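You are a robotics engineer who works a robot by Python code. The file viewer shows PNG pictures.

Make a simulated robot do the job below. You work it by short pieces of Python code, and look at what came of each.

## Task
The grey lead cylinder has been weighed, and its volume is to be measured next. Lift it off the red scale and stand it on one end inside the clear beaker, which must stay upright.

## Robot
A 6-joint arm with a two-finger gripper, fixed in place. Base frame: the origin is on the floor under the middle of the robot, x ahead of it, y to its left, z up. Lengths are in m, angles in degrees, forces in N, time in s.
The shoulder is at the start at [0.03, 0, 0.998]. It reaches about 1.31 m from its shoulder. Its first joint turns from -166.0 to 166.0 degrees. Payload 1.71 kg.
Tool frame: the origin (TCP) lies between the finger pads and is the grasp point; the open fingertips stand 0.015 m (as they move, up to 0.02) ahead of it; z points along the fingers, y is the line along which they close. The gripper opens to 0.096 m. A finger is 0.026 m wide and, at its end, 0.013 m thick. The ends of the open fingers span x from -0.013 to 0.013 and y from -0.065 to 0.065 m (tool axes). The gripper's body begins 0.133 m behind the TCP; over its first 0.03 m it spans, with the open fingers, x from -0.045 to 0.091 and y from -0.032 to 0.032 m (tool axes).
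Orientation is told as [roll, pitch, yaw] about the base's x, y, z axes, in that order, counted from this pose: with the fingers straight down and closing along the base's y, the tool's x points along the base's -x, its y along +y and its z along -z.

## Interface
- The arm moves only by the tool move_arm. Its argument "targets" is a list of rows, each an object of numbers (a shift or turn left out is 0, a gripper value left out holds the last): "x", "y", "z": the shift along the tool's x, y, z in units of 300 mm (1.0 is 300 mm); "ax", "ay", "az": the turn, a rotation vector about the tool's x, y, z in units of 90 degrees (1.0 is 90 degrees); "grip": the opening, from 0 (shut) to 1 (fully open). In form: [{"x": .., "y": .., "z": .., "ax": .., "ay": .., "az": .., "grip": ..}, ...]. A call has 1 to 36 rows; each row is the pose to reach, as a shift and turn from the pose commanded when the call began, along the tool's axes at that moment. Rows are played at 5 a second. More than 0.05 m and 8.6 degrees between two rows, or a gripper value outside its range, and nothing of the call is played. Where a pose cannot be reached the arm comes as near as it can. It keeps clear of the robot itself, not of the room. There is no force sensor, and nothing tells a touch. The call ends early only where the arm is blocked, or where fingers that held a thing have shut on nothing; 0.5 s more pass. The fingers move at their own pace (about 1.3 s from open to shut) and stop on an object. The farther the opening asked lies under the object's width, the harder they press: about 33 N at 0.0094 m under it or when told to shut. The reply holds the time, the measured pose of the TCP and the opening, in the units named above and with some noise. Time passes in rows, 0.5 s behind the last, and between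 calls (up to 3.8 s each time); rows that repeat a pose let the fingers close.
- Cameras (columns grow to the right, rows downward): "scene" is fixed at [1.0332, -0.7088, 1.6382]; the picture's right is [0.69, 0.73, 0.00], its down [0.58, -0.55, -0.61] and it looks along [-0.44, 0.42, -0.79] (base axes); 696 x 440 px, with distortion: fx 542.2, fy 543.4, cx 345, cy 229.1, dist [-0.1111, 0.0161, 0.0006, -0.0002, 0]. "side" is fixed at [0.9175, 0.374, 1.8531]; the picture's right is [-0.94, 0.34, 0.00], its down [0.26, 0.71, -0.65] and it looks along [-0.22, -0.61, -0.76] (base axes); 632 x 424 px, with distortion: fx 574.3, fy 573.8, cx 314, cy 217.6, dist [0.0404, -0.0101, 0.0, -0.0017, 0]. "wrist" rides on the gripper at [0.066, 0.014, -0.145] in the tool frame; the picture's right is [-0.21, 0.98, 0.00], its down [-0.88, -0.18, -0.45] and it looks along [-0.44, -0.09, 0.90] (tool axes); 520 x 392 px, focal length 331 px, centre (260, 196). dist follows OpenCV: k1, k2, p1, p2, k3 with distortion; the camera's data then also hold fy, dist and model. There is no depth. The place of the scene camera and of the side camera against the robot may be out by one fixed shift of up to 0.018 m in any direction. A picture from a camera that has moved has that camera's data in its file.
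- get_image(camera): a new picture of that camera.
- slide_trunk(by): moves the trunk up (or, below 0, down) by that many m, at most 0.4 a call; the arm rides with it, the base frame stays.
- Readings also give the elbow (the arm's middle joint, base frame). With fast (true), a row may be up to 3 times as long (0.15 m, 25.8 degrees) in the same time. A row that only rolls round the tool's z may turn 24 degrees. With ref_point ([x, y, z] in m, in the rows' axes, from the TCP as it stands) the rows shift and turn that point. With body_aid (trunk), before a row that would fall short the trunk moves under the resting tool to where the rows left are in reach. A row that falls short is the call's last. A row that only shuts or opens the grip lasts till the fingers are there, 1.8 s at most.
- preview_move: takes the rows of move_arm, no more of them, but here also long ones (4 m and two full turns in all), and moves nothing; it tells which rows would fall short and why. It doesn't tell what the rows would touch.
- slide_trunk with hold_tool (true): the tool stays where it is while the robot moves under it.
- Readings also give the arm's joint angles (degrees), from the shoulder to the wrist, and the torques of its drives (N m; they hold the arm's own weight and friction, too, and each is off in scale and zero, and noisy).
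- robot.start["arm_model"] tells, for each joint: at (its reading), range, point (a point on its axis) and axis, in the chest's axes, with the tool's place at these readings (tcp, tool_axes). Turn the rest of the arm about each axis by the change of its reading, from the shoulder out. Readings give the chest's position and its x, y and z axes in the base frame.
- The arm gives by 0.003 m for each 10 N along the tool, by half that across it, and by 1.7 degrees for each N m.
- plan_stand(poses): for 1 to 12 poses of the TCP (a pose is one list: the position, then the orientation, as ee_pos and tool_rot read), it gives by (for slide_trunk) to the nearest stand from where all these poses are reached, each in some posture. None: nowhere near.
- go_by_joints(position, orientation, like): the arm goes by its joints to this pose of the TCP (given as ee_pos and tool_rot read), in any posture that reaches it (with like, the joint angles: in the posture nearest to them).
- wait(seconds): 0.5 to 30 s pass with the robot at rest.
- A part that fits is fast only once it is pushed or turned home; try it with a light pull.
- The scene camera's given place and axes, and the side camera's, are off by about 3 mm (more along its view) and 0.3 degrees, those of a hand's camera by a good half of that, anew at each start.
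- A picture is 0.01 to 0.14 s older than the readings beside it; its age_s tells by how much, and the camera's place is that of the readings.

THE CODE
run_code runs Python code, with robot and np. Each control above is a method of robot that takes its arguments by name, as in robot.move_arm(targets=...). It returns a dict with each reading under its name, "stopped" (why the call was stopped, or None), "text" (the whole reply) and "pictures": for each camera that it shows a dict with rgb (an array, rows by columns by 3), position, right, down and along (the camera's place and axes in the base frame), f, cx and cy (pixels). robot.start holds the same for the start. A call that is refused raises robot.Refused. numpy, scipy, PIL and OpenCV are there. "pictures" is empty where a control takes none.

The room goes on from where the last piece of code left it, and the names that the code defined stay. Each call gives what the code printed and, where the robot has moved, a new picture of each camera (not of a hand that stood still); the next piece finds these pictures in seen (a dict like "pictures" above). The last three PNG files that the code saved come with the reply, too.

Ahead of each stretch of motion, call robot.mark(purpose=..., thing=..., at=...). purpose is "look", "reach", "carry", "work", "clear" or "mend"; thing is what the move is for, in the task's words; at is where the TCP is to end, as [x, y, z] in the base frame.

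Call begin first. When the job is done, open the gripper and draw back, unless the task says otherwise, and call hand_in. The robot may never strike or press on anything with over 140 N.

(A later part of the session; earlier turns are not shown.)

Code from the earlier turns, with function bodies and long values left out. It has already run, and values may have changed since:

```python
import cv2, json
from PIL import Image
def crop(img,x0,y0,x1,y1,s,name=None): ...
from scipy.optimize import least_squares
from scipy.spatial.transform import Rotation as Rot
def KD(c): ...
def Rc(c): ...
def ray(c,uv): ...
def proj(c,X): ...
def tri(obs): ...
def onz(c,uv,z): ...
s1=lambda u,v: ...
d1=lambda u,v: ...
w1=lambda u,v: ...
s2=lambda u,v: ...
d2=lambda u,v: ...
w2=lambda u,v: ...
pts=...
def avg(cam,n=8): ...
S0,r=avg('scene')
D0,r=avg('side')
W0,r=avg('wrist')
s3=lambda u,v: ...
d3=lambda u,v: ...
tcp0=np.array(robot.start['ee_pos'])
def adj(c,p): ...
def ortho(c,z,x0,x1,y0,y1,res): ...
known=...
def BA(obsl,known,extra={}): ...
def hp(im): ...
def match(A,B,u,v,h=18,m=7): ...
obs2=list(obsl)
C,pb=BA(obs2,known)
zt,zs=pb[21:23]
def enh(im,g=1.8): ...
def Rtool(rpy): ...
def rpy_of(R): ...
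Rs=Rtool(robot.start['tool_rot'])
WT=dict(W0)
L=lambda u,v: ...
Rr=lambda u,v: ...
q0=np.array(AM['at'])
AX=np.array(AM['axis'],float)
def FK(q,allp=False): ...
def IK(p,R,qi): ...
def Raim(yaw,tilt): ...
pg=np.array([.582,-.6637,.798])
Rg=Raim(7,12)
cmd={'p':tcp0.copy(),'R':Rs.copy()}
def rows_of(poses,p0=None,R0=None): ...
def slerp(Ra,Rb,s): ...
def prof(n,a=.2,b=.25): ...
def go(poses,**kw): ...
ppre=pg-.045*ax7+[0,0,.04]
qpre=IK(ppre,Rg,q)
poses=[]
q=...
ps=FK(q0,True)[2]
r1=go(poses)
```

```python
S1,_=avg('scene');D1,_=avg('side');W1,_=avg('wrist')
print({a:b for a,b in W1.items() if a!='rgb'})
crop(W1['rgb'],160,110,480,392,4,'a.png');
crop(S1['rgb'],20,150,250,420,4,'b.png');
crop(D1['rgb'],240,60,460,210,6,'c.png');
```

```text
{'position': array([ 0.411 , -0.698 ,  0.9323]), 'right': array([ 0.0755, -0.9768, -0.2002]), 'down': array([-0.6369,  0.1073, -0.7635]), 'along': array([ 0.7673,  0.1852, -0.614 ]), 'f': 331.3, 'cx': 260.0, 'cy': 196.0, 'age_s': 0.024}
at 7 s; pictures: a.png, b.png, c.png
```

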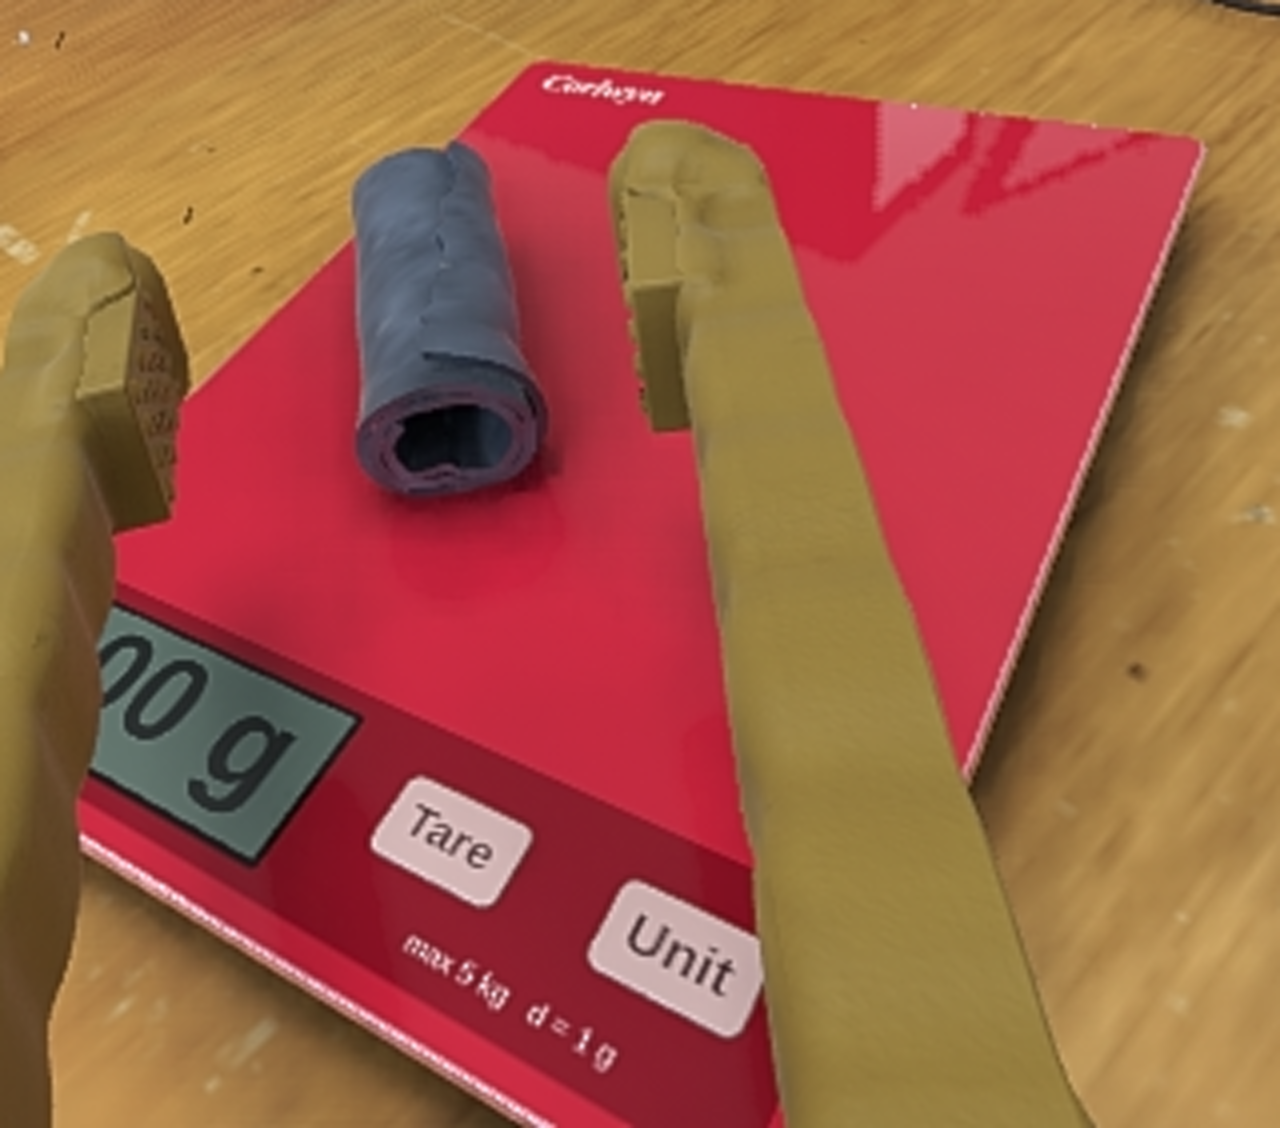

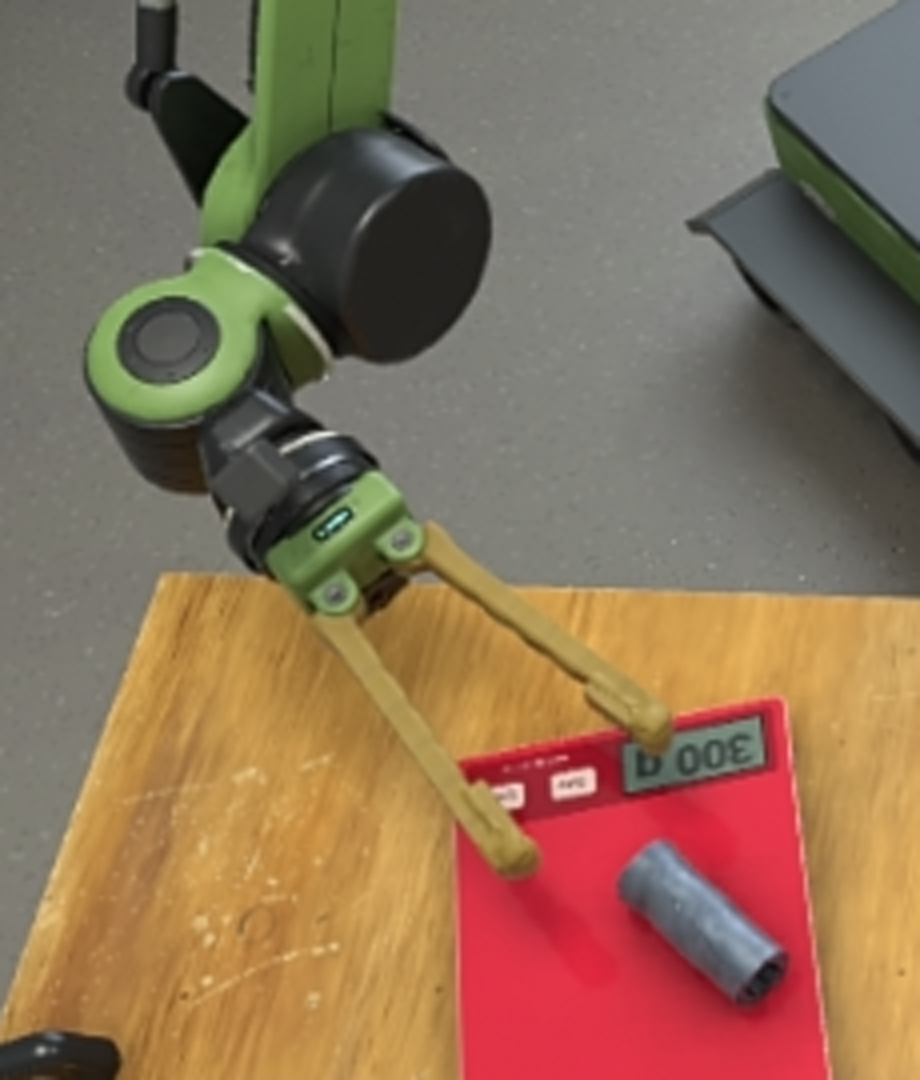

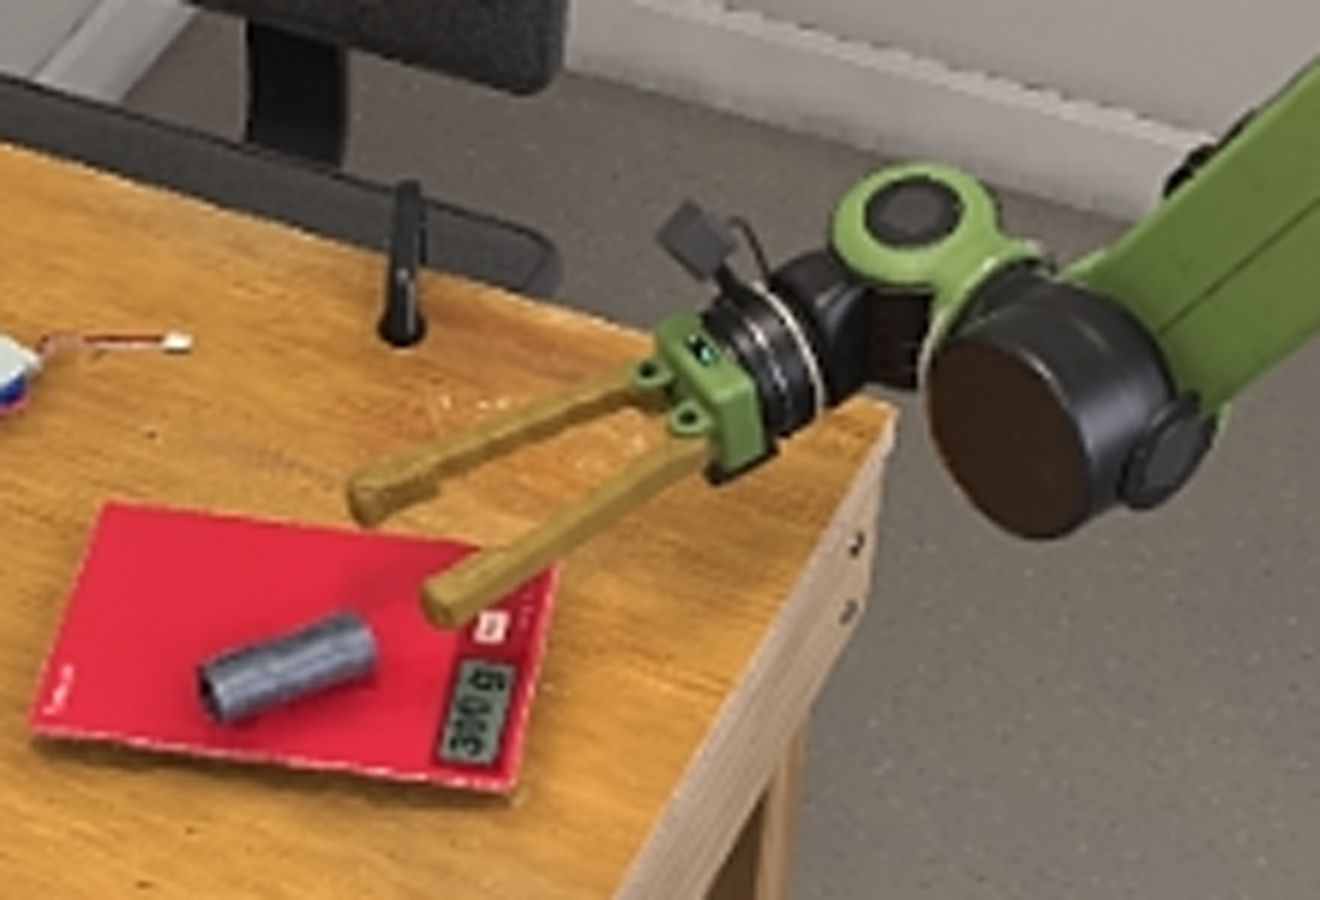

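```python
tcp1=np.array(r1['ee_pos']);R1=Rtool(r1['tool_rot'])
def toolpose(c):
    R=Rc(c).T@Rc(WT);U,_,Vt=np.linalg.svd(R);R=U@Vt;return c['position']-R@WT['position'],R
print(toolpose(W1)[0],tcp1,rpy_of(toolpose(W1)[1]))
w4=lambda u,v:np.array([160+u/4,110+v/4]);s4=lambda u,v:np.array([20+u/4,150+v/4]);d4=lambda u,v:np.array([240+u/6,60+v/6])
obs3=[(k,dict(o)) for k,o in obs2]
names=[k for k in pts if k not in('dot','rim','cyl')]
for k,uv in {'cornerC':(535,59),'tare':(451,840),'unit':(683,957),'lcd3':(358,718),'lcd4':(254,864)}.items(): obs3[names.index(k)][1]['W1']=w4(*uv)
obs3.append(('scale',{'D':d1(220,146),'W1':w4(1208,140)}))
O={n:ortho(C[n],zt,.3,1.1,-.95,-.1,.001) for n in 'SDW'};O['W1']=ortho(W1,zt,.3,1.1,-.95,-.1,.001)
H={n:hp(O[n]) for n in O}
for (u,v) in [(150,195),(400,385),(460,360),(447,512),(352,575),(410,630),(505,470),(290,470),(90,310)]:
    ref='W' if u>100 else 'D'
    d,q=match(H[ref],H['W1'],u,v,m=14);print(u,v,d,q)
    if q>.6: obs3.append(('table',{ref:proj(C[ref],[.3+v*.001,-.95+u*.001,zt])[0],'W1':proj(W1,[.3+(v+d[1])*.001,-.95+(u+d[0])*.001,zt])[0]}))
base={'S':S0,'D':D0,'W':W0,'W1':W1}
def wadj(c,m,e=np.zeros(6)):
    return adj(c,np.r_[Rc(c).T@m[:3],Rc(c).T@m[3:]]+e)
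known2=[(tcp0,Rs,Rs.T@(k[0]-tcp0),k[1],k[2]) for k in known]
known2+=[(tcp1,R1,np.array([.012,.014,-.13]),{'S':s4(335,596),'D':d4(650,376)},[.005,.003,.005]),(tcp1,R1,np.array([.012,-.014,-.13]),{'S':s4(402,541),'D':d4(686,420)},[.005,.003,.005]),
 (tcp1,R1,np.array([0,.036,.010]),{'S':s4(513,853),'D':d4(370,498)},[.001,.002,.003]),(tcp1,R1,np.array([0,-.036,.010]),{'S':s4(648,727),'D':d4(446,598)},[.001,.002,.003])]
def BA2(obsl,known,base):
    ws=[n for n in base if n[0]=='W'];nw=len(ws);npar=21+6*nw
    X0=[tri([(base[n],uv) for n,uv in o.items()])[0] for _,o in obsl]
    def cams(p):
        sh=np.r_[p[:3],0,0,0];C={'S':adj(S0,p[3:9]+sh),'D':adj(D0,p[9:15]+sh)}
        for i,n in enumerate(ws):C[n]=wadj(base[n],p[15:21],p[21+6*i:27+6*i])
        return C
    sig=np.r_[[.012]*3,([.0025]*3+[.004]*3)*2,[.0012]*3,[.0025]*3,([.0004]*3+[.001]*3)*nw]
    N=len(obsl)
    oo=[o for _,o in obsl]+[k[3] for k in known]
    def f(p):
        C=cams(p);r=[p[:npar]/sig]
        xy=p[npar+2:npar+2+2*N].reshape(-1,2);z=np.array([p[npar] if k=='table' else p[npar+1] for k,_ in obsl])
        T=p[npar+2+2*N:].reshape(-1,3)
        X=np.r_[np.c_[xy,z],[k[0]+k[1]@t for k,t in zip(known,T)]]
        for n in C:
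            idx=[i for i,o in enumerate(oo) if n in o]
            r.append(((proj(C[n],X[idx])-np.array([oo[i][n] for i in idx]))/.4).ravel())
        for j,k in enumerate(known): r.append((T[j]-k[2])/k[4])
        for j in range(0,len(known),2): r.append((T[j]-T[j+1]*[1,-1,1])/.001)
        return np.concatenate(r)
    p0=np.r_[np.zeros(npar),.765,.782,np.array(X0)[:,:2].ravel(),np.array([k[2] for k in known]).ravel()]
    s=least_squares(f,p0,loss='soft_l1',x_scale=.01)
    sd=np.sqrt(np.diag(np.linalg.inv(s.jac.T@s.jac)))
    print('shift',s.x[:3],'\nS',s.x[3:9],'\nD',s.x[9:15],'\nW',s.x[15:21],'\nz',s.x[npar:npar+2],sd[npar:npar+2],'rms',np.sqrt(np.mean(s.fun**2)),np.abs(s.fun).max());print(s.x[npar+2+2*N:].reshape(-1,3))
    return cams(s.x),s.x[15:21],s.x[npar],s.x[npar+1]
C,mount,zt,zs=BA2(obs3,known2,base)
# silhouette fit of a cylinder
def circ(c,a,r,n=48):
    a=a/np.linalg.norm(a);u=np.cross(a,[0,0,1.] if abs(a[2])<.9 else [1.,0,0]);u/=np.linalg.norm(u);v=np.cross(a,u);t=np.linspace(0,2*np.pi,n,endpoint=False)
    return c+r*(np.outer(np.cos(t),u)+np.outer(np.sin(t),v))
En,e=tri([(C['W1'],w4(452,441)),(C['W'],w1(403,487))]);print('near',En,e)
Ef,e=tri([(C['S'],s1(634,594)),(C['D'],d1(360,407))]);print('far',Ef,e,Ef-En)
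def show(c,curves,ctr,half,s,img=None):
    u,v=proj(c,ctr)[0];x0=int(u-half);y0=int(v-half)
    im=cv2.copyMakeBorder(c['rgb'] if img is None else img,300,300,300,300,cv2.BORDER_CONSTANT)
    im=crop(im,x0+300,y0+300,x0+300+2*half,y0+300+2*half,s).copy()
    for cu in curves:
        p=((proj(c,cu)-[x0,y0])*s-.5)
        cv2.polylines(im,[np.round(p*16).astype(np.int32)],True,(0,255,0),1,cv2.LINE_AA,4)
    return im
cv=[circ(En,Ef-En,.014),circ(Ef,Ef-En,.014)];m=(En+Ef)/2
Image.fromarray(np.vstack([np.hstack([show(C['S'],cv,m,30,10),show(C['D'],cv,m,25,12)]),np.hstack([show(C['W'],cv,m,30,10),show(C['W1'],cv,m,60,5)])])).save('a.png')
```

```text
[ 0.5358 -0.6682  0.8375] [ 0.537  -0.6706  0.8379] [  -0.1944   77.7689 -173.201 ]
150 195 [10.0205  2.8095] 0.2159290760755539
400 385 None 0
460 360 [ -6.6826 -12.6316] 0.9145755767822266
447 512 None 0
352 575 [ 2.6882 -6.7275] 0.2402002066373825
410 630 [-13.1192  11.3959] 0.23189562559127808
505 470 None 0
290 470 [  5.5748 -10.1498] 0.4878910183906555
90 310 None 0
shift [-0.0057  0.0001  0.0102] 
S [-0.001  -0.002   0.0012 -0.0023  0.0045  0.002 ] 
D [ 0.0007  0.002  -0.0007  0.0037  0.0011 -0.0023] 
W [ 0.0009 -0.0019  0.0008  0.0046 -0.0006 -0.0012] 
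z [0.7605 0.7773] [0.001 0.001] rms 0.5197662461218313 2.4195560722997556
[[-0.0001 -0.0571  0.0138]
 [-0.0001  0.0571  0.0138]
 [-0.0449 -0.0142 -0.133 ]
 [-0.0445  0.0138 -0.1327]
 [ 0.0089  0.0167 -0.1256]
 [ 0.0091 -0.018  -0.1253]
 [ 0.      0.0362  0.0082]
 [ 0.0003 -0.0368  0.0077]]
near [ 0.5683 -0.6663  0.7895] [array([ 0.2, -0.5]), array([ 0.1, -0.2])]
far [ 0.6409 -0.6574  0.7896] [array([-0.1, -0.1]), array([-0.1,  0.1])] [0.0726 0.0089 0.0001]
at 7 s; pictures: a.png
```

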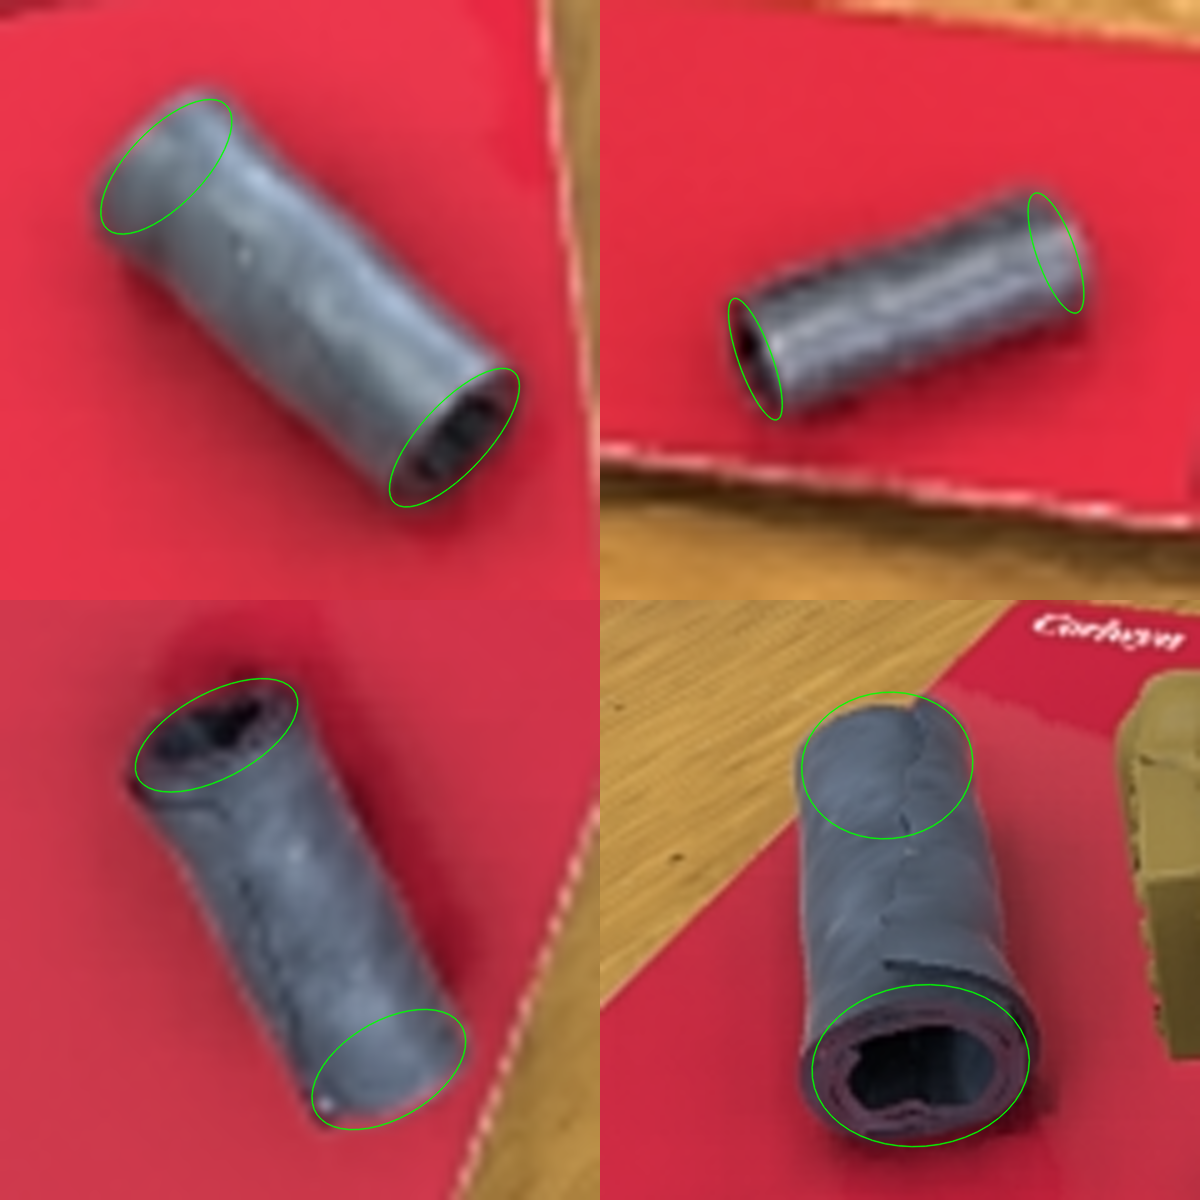

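```python
pg=np.array([.598,-.6626,.796]);Rg2=Raim(7,18)
pa,Ra=cmd['p'].copy(),cmd['R'].copy()
poses=[(pa+(pg-pa)*s,slerp(Ra,Rg2,min(1,s*1.2)),.6-.1*s) for s in prof(8,.25,.5)]
pv=robot.preview_move(targets=rows_of(poses+[(pg+[0,0,.06],Rg2,.5),(np.array([.71,-.51,.9]),Raim(7,63),.5),(np.array([.82,-.36,.87]),Raim(7,108),.5),(np.array([.82,-.36,.80]),Raim(7,108),.5),(np.array([.82,-.36,.83]),Raim(97,90),.5),(np.array([.88,-.21,.96]),Raim(97,90),.5),(np.array([.88,-.21,.82]),Raim(97,90),.5)]))['text'];print(pv)
if 'every row' in pv:
    robot.mark(purpose='reach',thing='grey lead cylinder',at=[float(v) for v in pg])
    r2=go(poses)
    S2,_=avg('scene');D2,_=avg('side');W2,_=avg('wrist');print(toolpose(W2)[0])
    crop(W2['rgb'],140,100,400,320,4,'a.png');crop(S2['rgb'],100,300,250,430,6,'b.png');crop(D2['rgb'],240,110,400,210,7,'c.png')
```

```text
rows 15 max step 0.2074 91.4
every row is in reach
rows 8 max step 0.0148 1.44
time: 8.5
ee_pos: [0.5979, -0.6617, 0.7958]
tool_rot: [-0.5, 72.0, -173.4]
gripper_width: 0.0491
joint angles: [65.5, 56.9, 0.0, 148.2, 72.1, 73.5, 95.3]
joint torques: [2.15, -47.19, -0.14, -10.44, 1.69, 0.15, -0.04]
elbow: [0.2044, -0.3784, 1.2716]
joints allow a turn about the tool's z of: [70.0, -260.0]
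trunk travel left (down, up): [-0.165, 0.225]
chest position: [0.0157, -0.0009, 0.9976]
chest axes: [[0.9999, 0.0, -0.0157], [0.0, 1.0, 0.0], [0.0157, 0.0, 0.9999]] 
stopped: None 
err [-0.0001  0.0009 -0.0002] [0.1534 0.0183 0.0755]
[ 0.5967 -0.6606  0.7949]
at 9 s; pictures: scene, wrist, side, a.png, b.png, c.png
```

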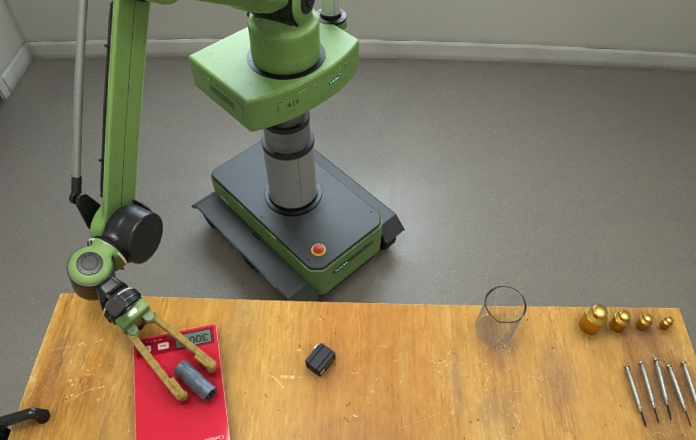

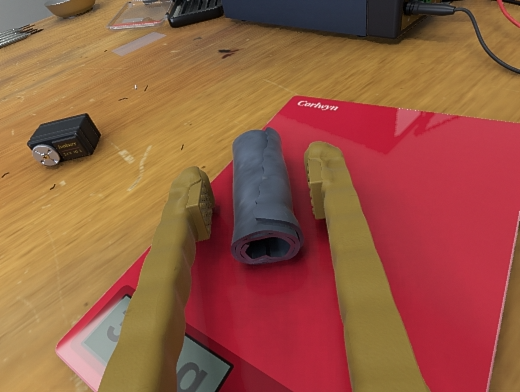

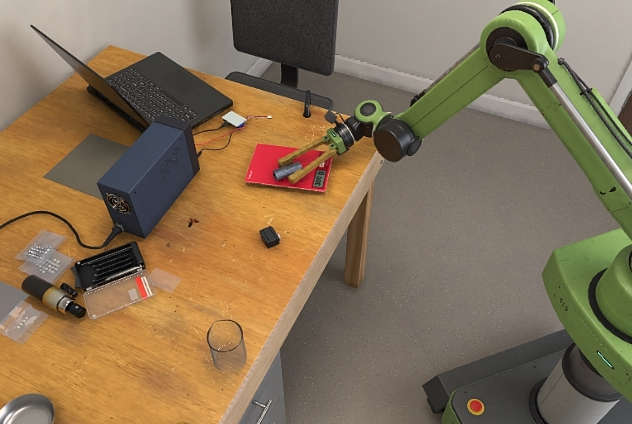

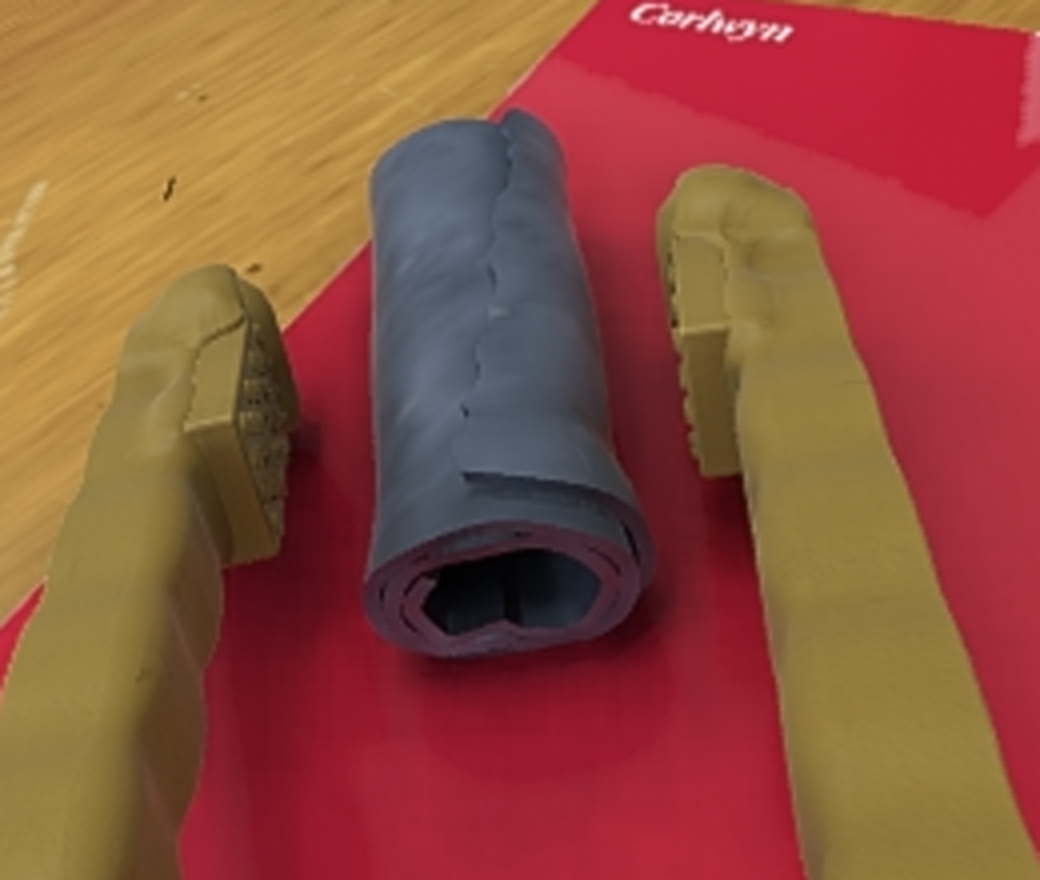

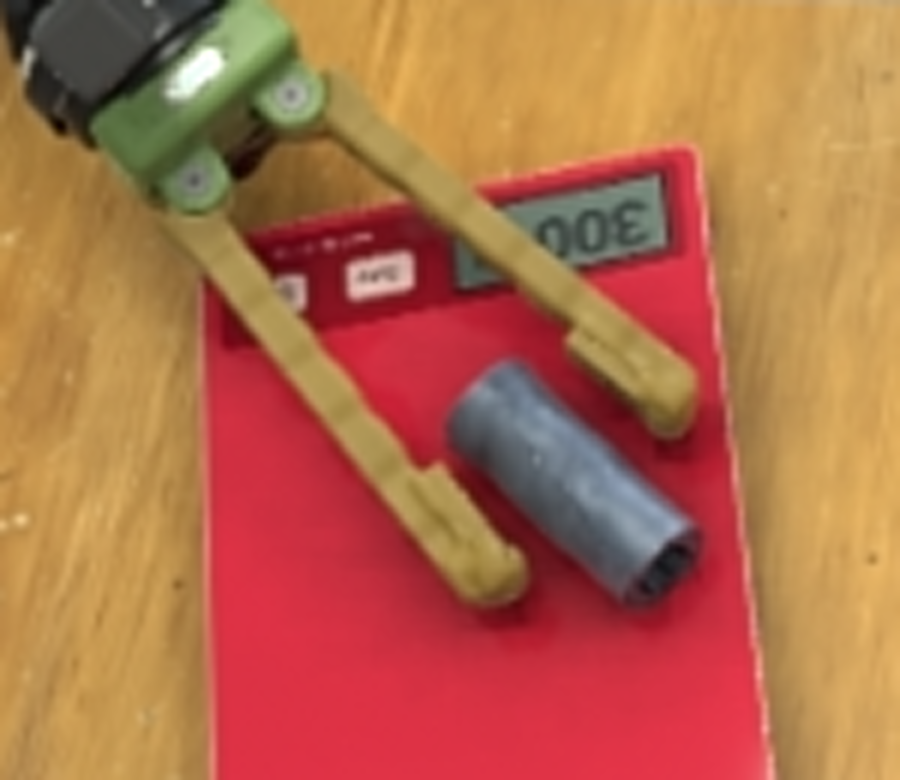

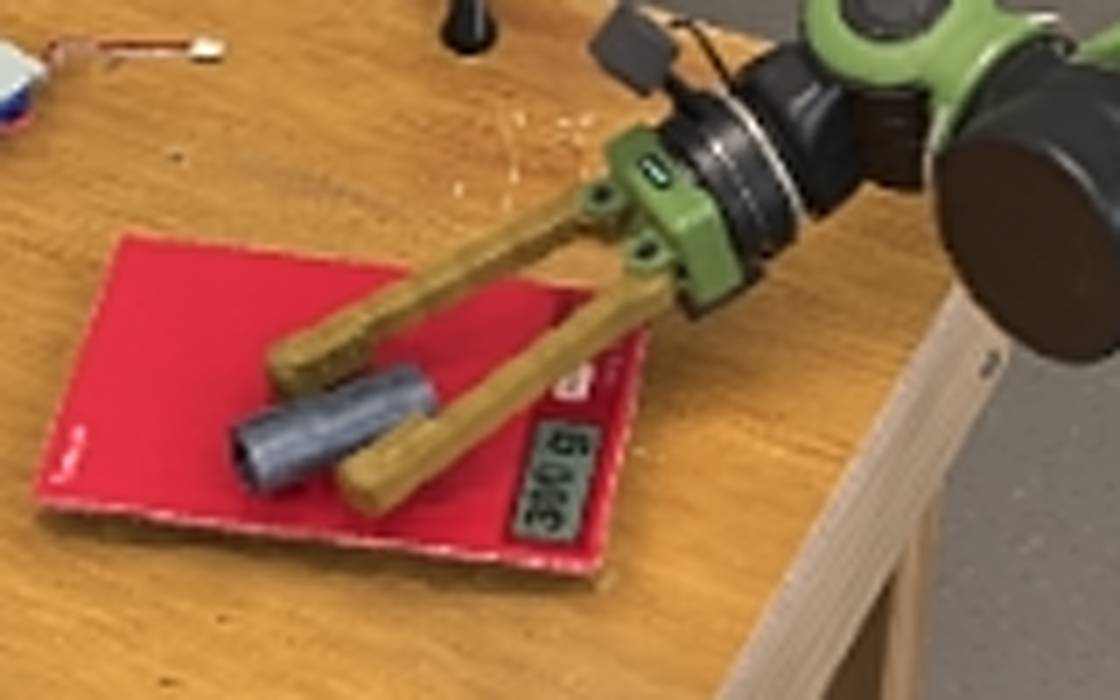

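```python
w5=lambda u,v:np.array([140+u/4,100+v/4])
p2,R2=toolpose(W2)
feat={'flap':((424,353),(462,473)),'near':((452,441),(503,590)),'farbump':((456,142),(514,109)),'notch':((441,463),(503,621)),'spot':((441,265),(497,312)),'cornerC':((535,59),(622,-20)),'left':((356,447),(364,603)),'right':((549,410),(655,555))}
FT={}
for k,(a,b) in feat.items():
    X,e=tri([(W1,w4(*a)),(W2,w5(*b))]);FT[k]=R2.T@(X-p2);print(k,X,X-p2,FT[k],e)
```

```text
flap [ 0.5713 -0.6626  0.8018] [-0.0254 -0.0019  0.0069] [-0.0014 -0.0013 -0.0263] [array([-0.3, -0. ]), array([0.4, 0.1])]
near [ 0.5687 -0.6639  0.7847] [-0.028  -0.0033 -0.0102] [-0.0184 -0.0002 -0.0237] [array([-0.6, -0. ]), array([0.8, 0.1])]
farbump [ 0.6556 -0.6621  0.7896] [ 0.0589 -0.0015 -0.0053] [0.0131 0.0088 0.057 ] [array([ 0.1, -0. ]), array([-0.1,  0. ])]
notch [ 0.5669 -0.6625  0.7815] [-0.0298 -0.0019 -0.0134] [-0.022  -0.0018 -0.0241] [array([ 0.8, -0. ]), array([-1.2,  0. ])]
spot [ 0.6007 -0.6634  0.7973] [ 0.004  -0.0028  0.0024] [0.0034 0.0032 0.0027] [array([0.4, 0. ]), array([-0.6, -0. ])]
cornerC [ 0.7066 -0.6781  0.7803] [ 0.1099 -0.0175 -0.0146] [0.0195 0.0311 0.1061] [array([ 0.4, -0.4]), array([-0.5,  0.6])]
left [ 0.5658 -0.649   0.788 ] [-0.0308  0.0117 -0.0069] [-0.0157 -0.0154 -0.0256] [array([-0.2, -0.1]), array([0.3, 0.1])]
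right [ 0.5678 -0.6809  0.7901] [-0.0289 -0.0203 -0.0048] [-0.0141  0.0166 -0.0282] [array([-0.1,  0. ]), array([ 0.1, -0. ])]
at 9 s; pictures: none, as the robot has not moved
```

```python
r3=go([(cmd['p'],cmd['R'],0.0)])
S3,_=avg('scene');D3,_=avg('side');W3,_=avg('wrist');print(toolpose(W3)[0])
crop(W3['rgb'],140,100,400,320,4,'a.png');crop(S3['rgb'],100,300,250,430,6,'b.png');
```

```text
rows 1 max step 0 0
time: 9.7
ee_pos: [0.598, -0.662, 0.796]
tool_rot: [-0.6, 71.9, -173.4]
gripper_width: 0.0288
joint angles: [65.5, 56.8, 0.0, 148.1, 72.0, 73.6, 95.4]
joint torques: [2.82, -47.6, 0.08, -10.03, 1.41, 0.04, -0.02]
elbow: [0.2044, -0.3784, 1.2716]
joints allow a turn about the tool's z of: [70.0, -260.0]
trunk travel left (down, up): [-0.165, 0.225]
chest position: [0.0157, -0.0009, 0.9976]
chest axes: [[0.9999, 0.0, -0.0157], [0.0, 1.0, 0.0001], [0.0157, -0.0001, 0.9999]] 
stopped: None 
err [0.     0.0006 0.    ] [0.1728 0.1213 0.1705]
[ 0.5968 -0.6609  0.7952]
at 10 s; pictures: scene, wrist, side, a.png, b.png
```

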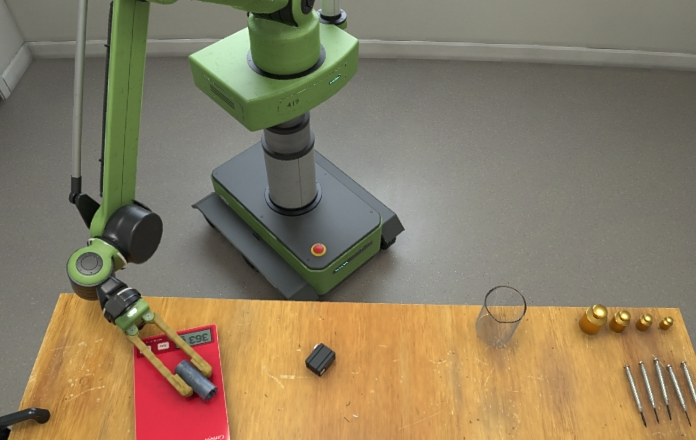

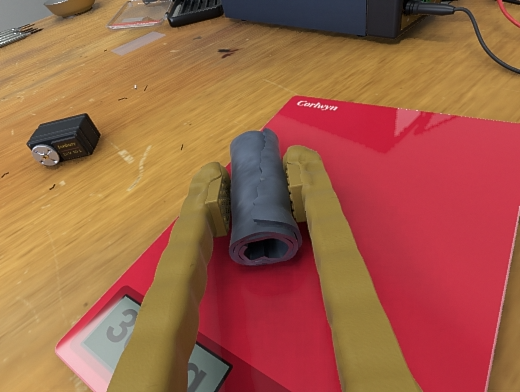

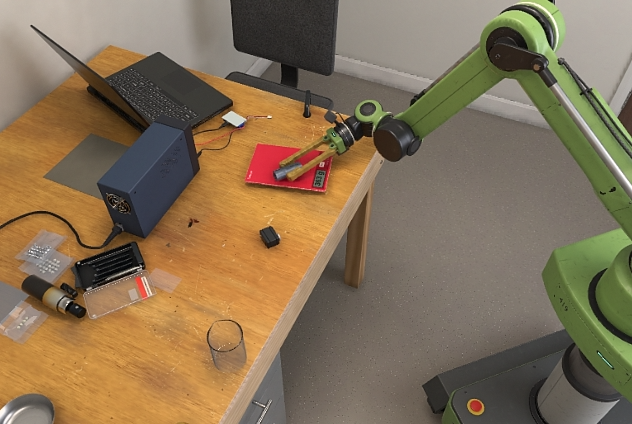

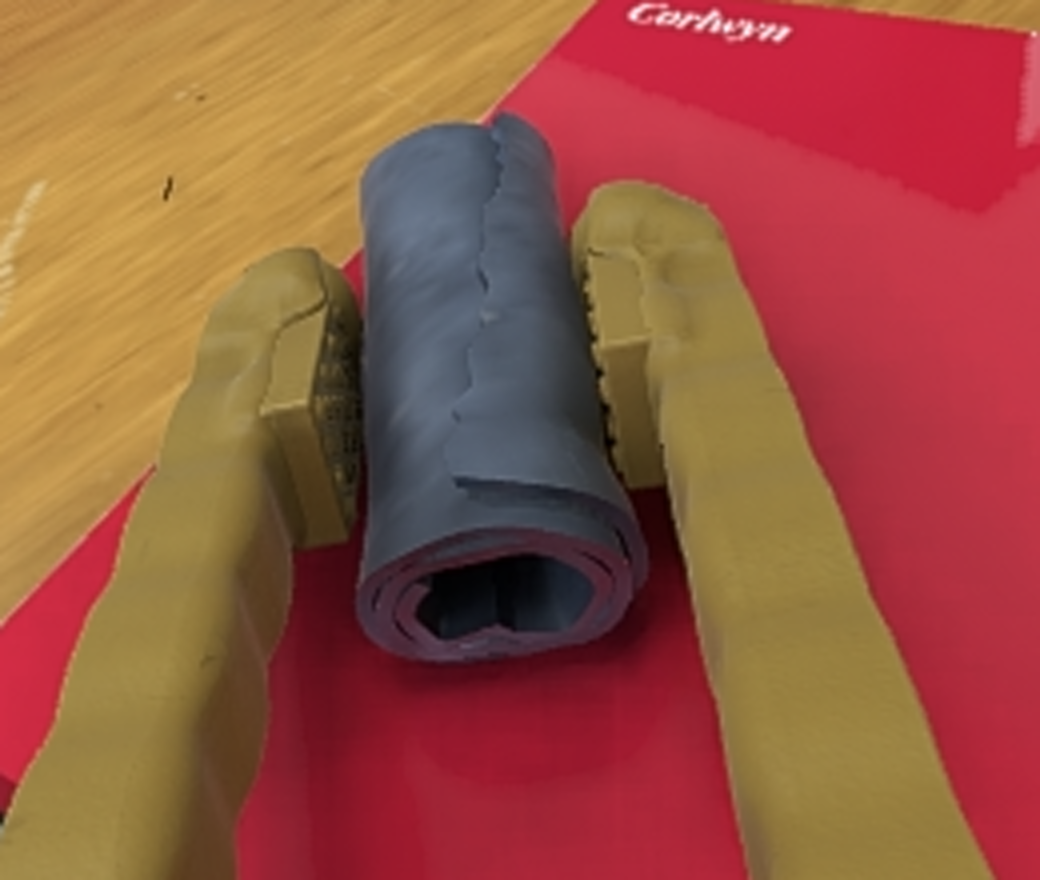

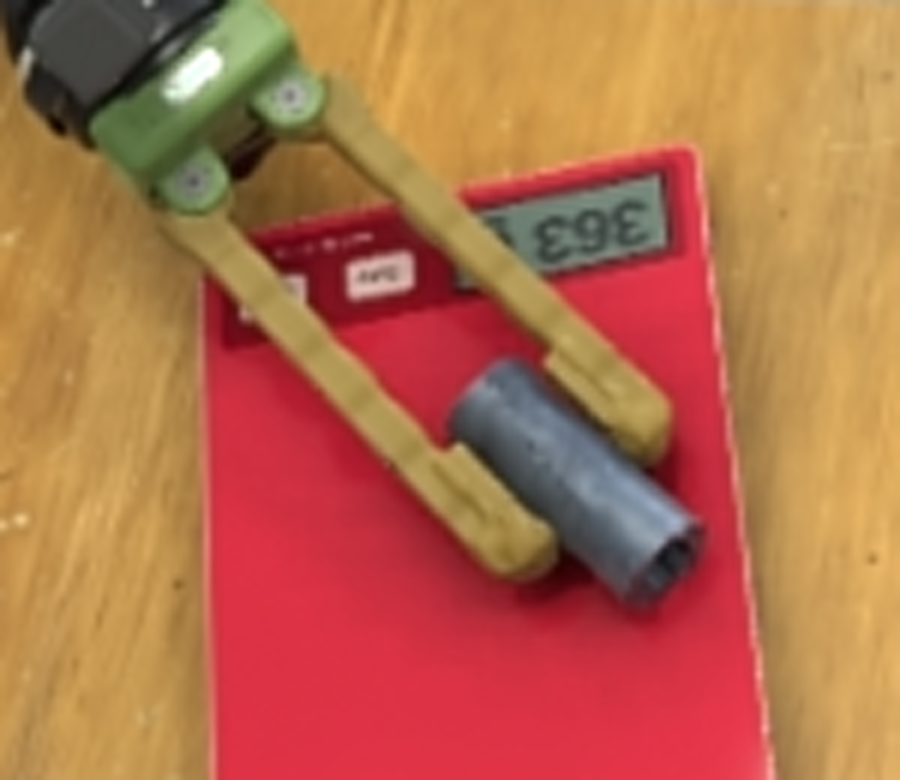

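```python
def bez(Pn,ss):
    Pn=np.array(Pn);t=np.linspace(0,1,400)[:,None]
    B=(1-t)**3*Pn[0]+3*(1-t)**2*t*Pn[1]+3*(1-t)*t**2*Pn[2]+t**3*Pn[3]
    l=np.r_[0,np.cumsum(np.linalg.norm(np.diff(B,axis=0),axis=1))];l/=l[-1]
    return np.array([[np.interp(s,l,B[:,k]) for k in range(3)] for s in ss])
pa=cmd['p'].copy();pe=np.array([.82,-.36,.828]);ss=prof(22,.25,.3)
path=bez([pa,pa+[0,0,.12],pe+[0,0,.08],pe],ss)
poses=[(p,Raim(7,18+90*np.clip((s-.03)/.94,0,1)),0.) for p,s in zip(path,ss)]
pv=robot.preview_move(targets=rows_of(poses))['text'];print(pv)
if 'every row' in pv:
    robot.mark(purpose='carry',thing='grey lead cylinder',at=[.82,-.36,.804])
    r4=go(poses)
    S4,_=avg('scene');D4,_=avg('side');W4,_=avg('wrist');print(toolpose(W4)[0])
    crop(W4['rgb'],140,100,400,320,4,'a.png')
    En_t=Rg2.T@(En-pg);Ef_t=Rg2.T@(Ef-pg)
    a,b=cmd['p']+cmd['R']@En_t,cmd['p']+cmd['R']@Ef_t;print(a,b)
    cv=[circ(a,b-a,.014),circ(b,b-a,.014)];m=(a+b)/2
    Image.fromarray(np.hstack([show(C['S'],cv,m,35,10,S4['rgb']),show(C['D'],cv,m,35,10,D4['rgb'])])).save('b.png')
```

```text
rows 22 max step 0.0273 5.99
every row is in reach
rows 22 max step 0.0273 5.99
time: 13.7
ee_pos: [0.7989, -0.3881, 0.8635]
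tool_rot: [0.2, -9.5, -172.9]
gripper_width: 0.0
joint angles: [25.7, 47.5, 0.0, 117.1, -5.0, 97.0, 147.0]
joint torques: [0.55, -51.05, 0.05, -15.47, 0.03, 0.55, 0.02]
elbow: [0.362, -0.1582, 1.3357]
joints allow a turn about the tool's z of: [20.0, -320.0]
trunk travel left (down, up): [-0.165, 0.225]
chest position: [0.0161, -0.001, 0.9977]
chest axes: [[0.9999, 0.0, -0.016], [0.0, 1.0, 0.0002], [0.016, -0.0002, 0.9999]]
stopped in row 18: the held thing left the tool; the commanded pose is now the measured one 
stopped: stopped in row 18: the held thing left the tool; the commanded pose is now the measured one 
err [-0.0211 -0.0281  0.0355] [ 0.8503 -8.4596  0.1474]
[ 0.7991 -0.3861  0.8634]
[ 0.8136 -0.3609  0.858 ] [ 0.8136 -0.3609  0.7848]
at 14 s; pictures: scene, wrist, side, a.png, b.png
```

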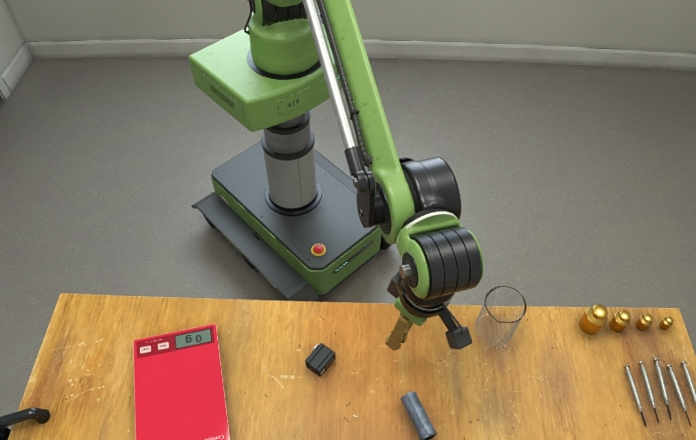

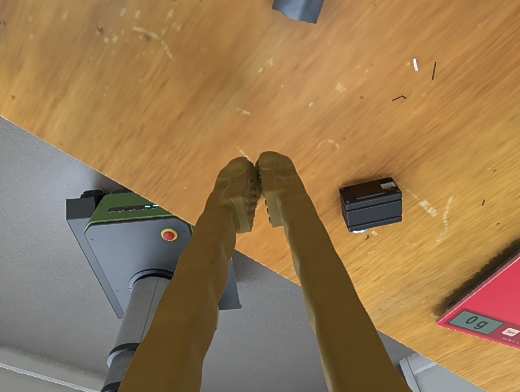

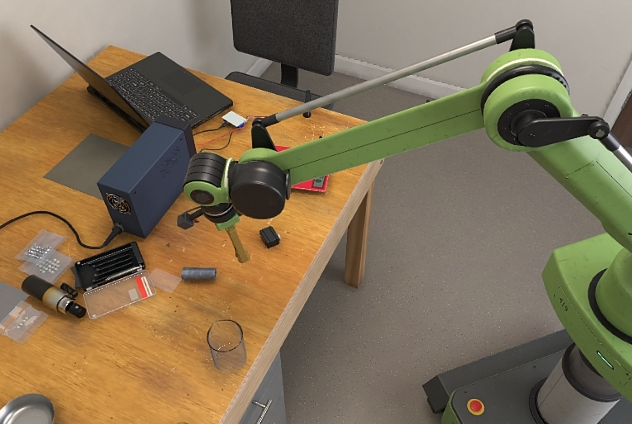

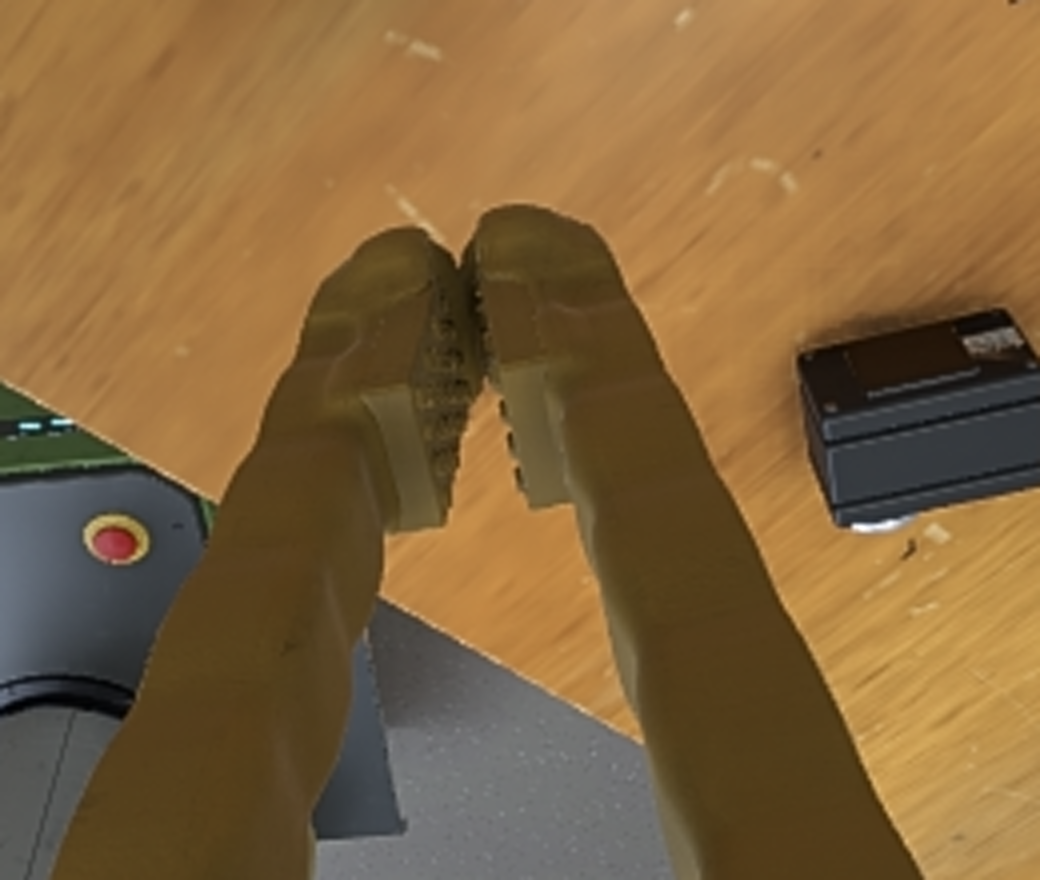

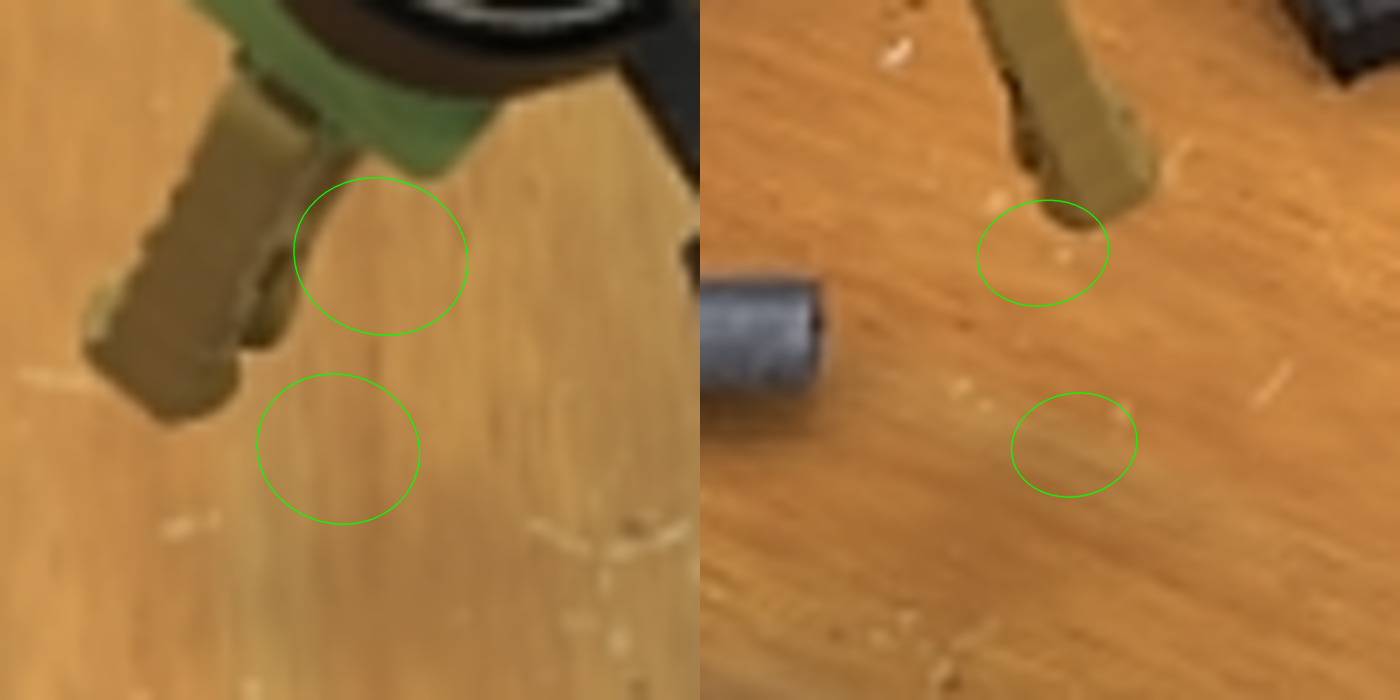

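```python
cmd['p']=np.array(r4['ee_pos']);cmd['R']=Rtool(r4['tool_rot'])
S5,_=avg('scene');D5,_=avg('side');W5,_=avg('wrist');print(toolpose(W5)[0],rpy_of(toolpose(W5)[1]))
Image.fromarray(np.vstack([np.hstack([crop(S0['rgb'],280,320,480,440,4),crop(S5['rgb'],280,320,480,440,4)]),np.hstack([crop(D0['rgb'],90,210,290,330,4),crop(D5['rgb'],90,210,290,330,4)])])).save('a.png')
Image.fromarray(np.hstack([crop(S5['rgb'],388,380,448,440,12),crop(D5['rgb'],175,250,223,298,15)])).save('b.png')
def enh2(im,lo,g): return np.clip((im.astype(float)-lo)*g,0,255).astype(np.uint8)
Image.fromarray(np.hstack([crop(enh2(W2['rgb'],20,1.8),165,160,225,250,10),crop(enh2(W5['rgb'],5,2.5),212,145,302,235,10)])).save('c.png')
```

```text
[ 0.7991 -0.3861  0.8634] [   0.2959   -9.5499 -173.0772]
at 14 s; pictures: a.png, b.png, c.png
```

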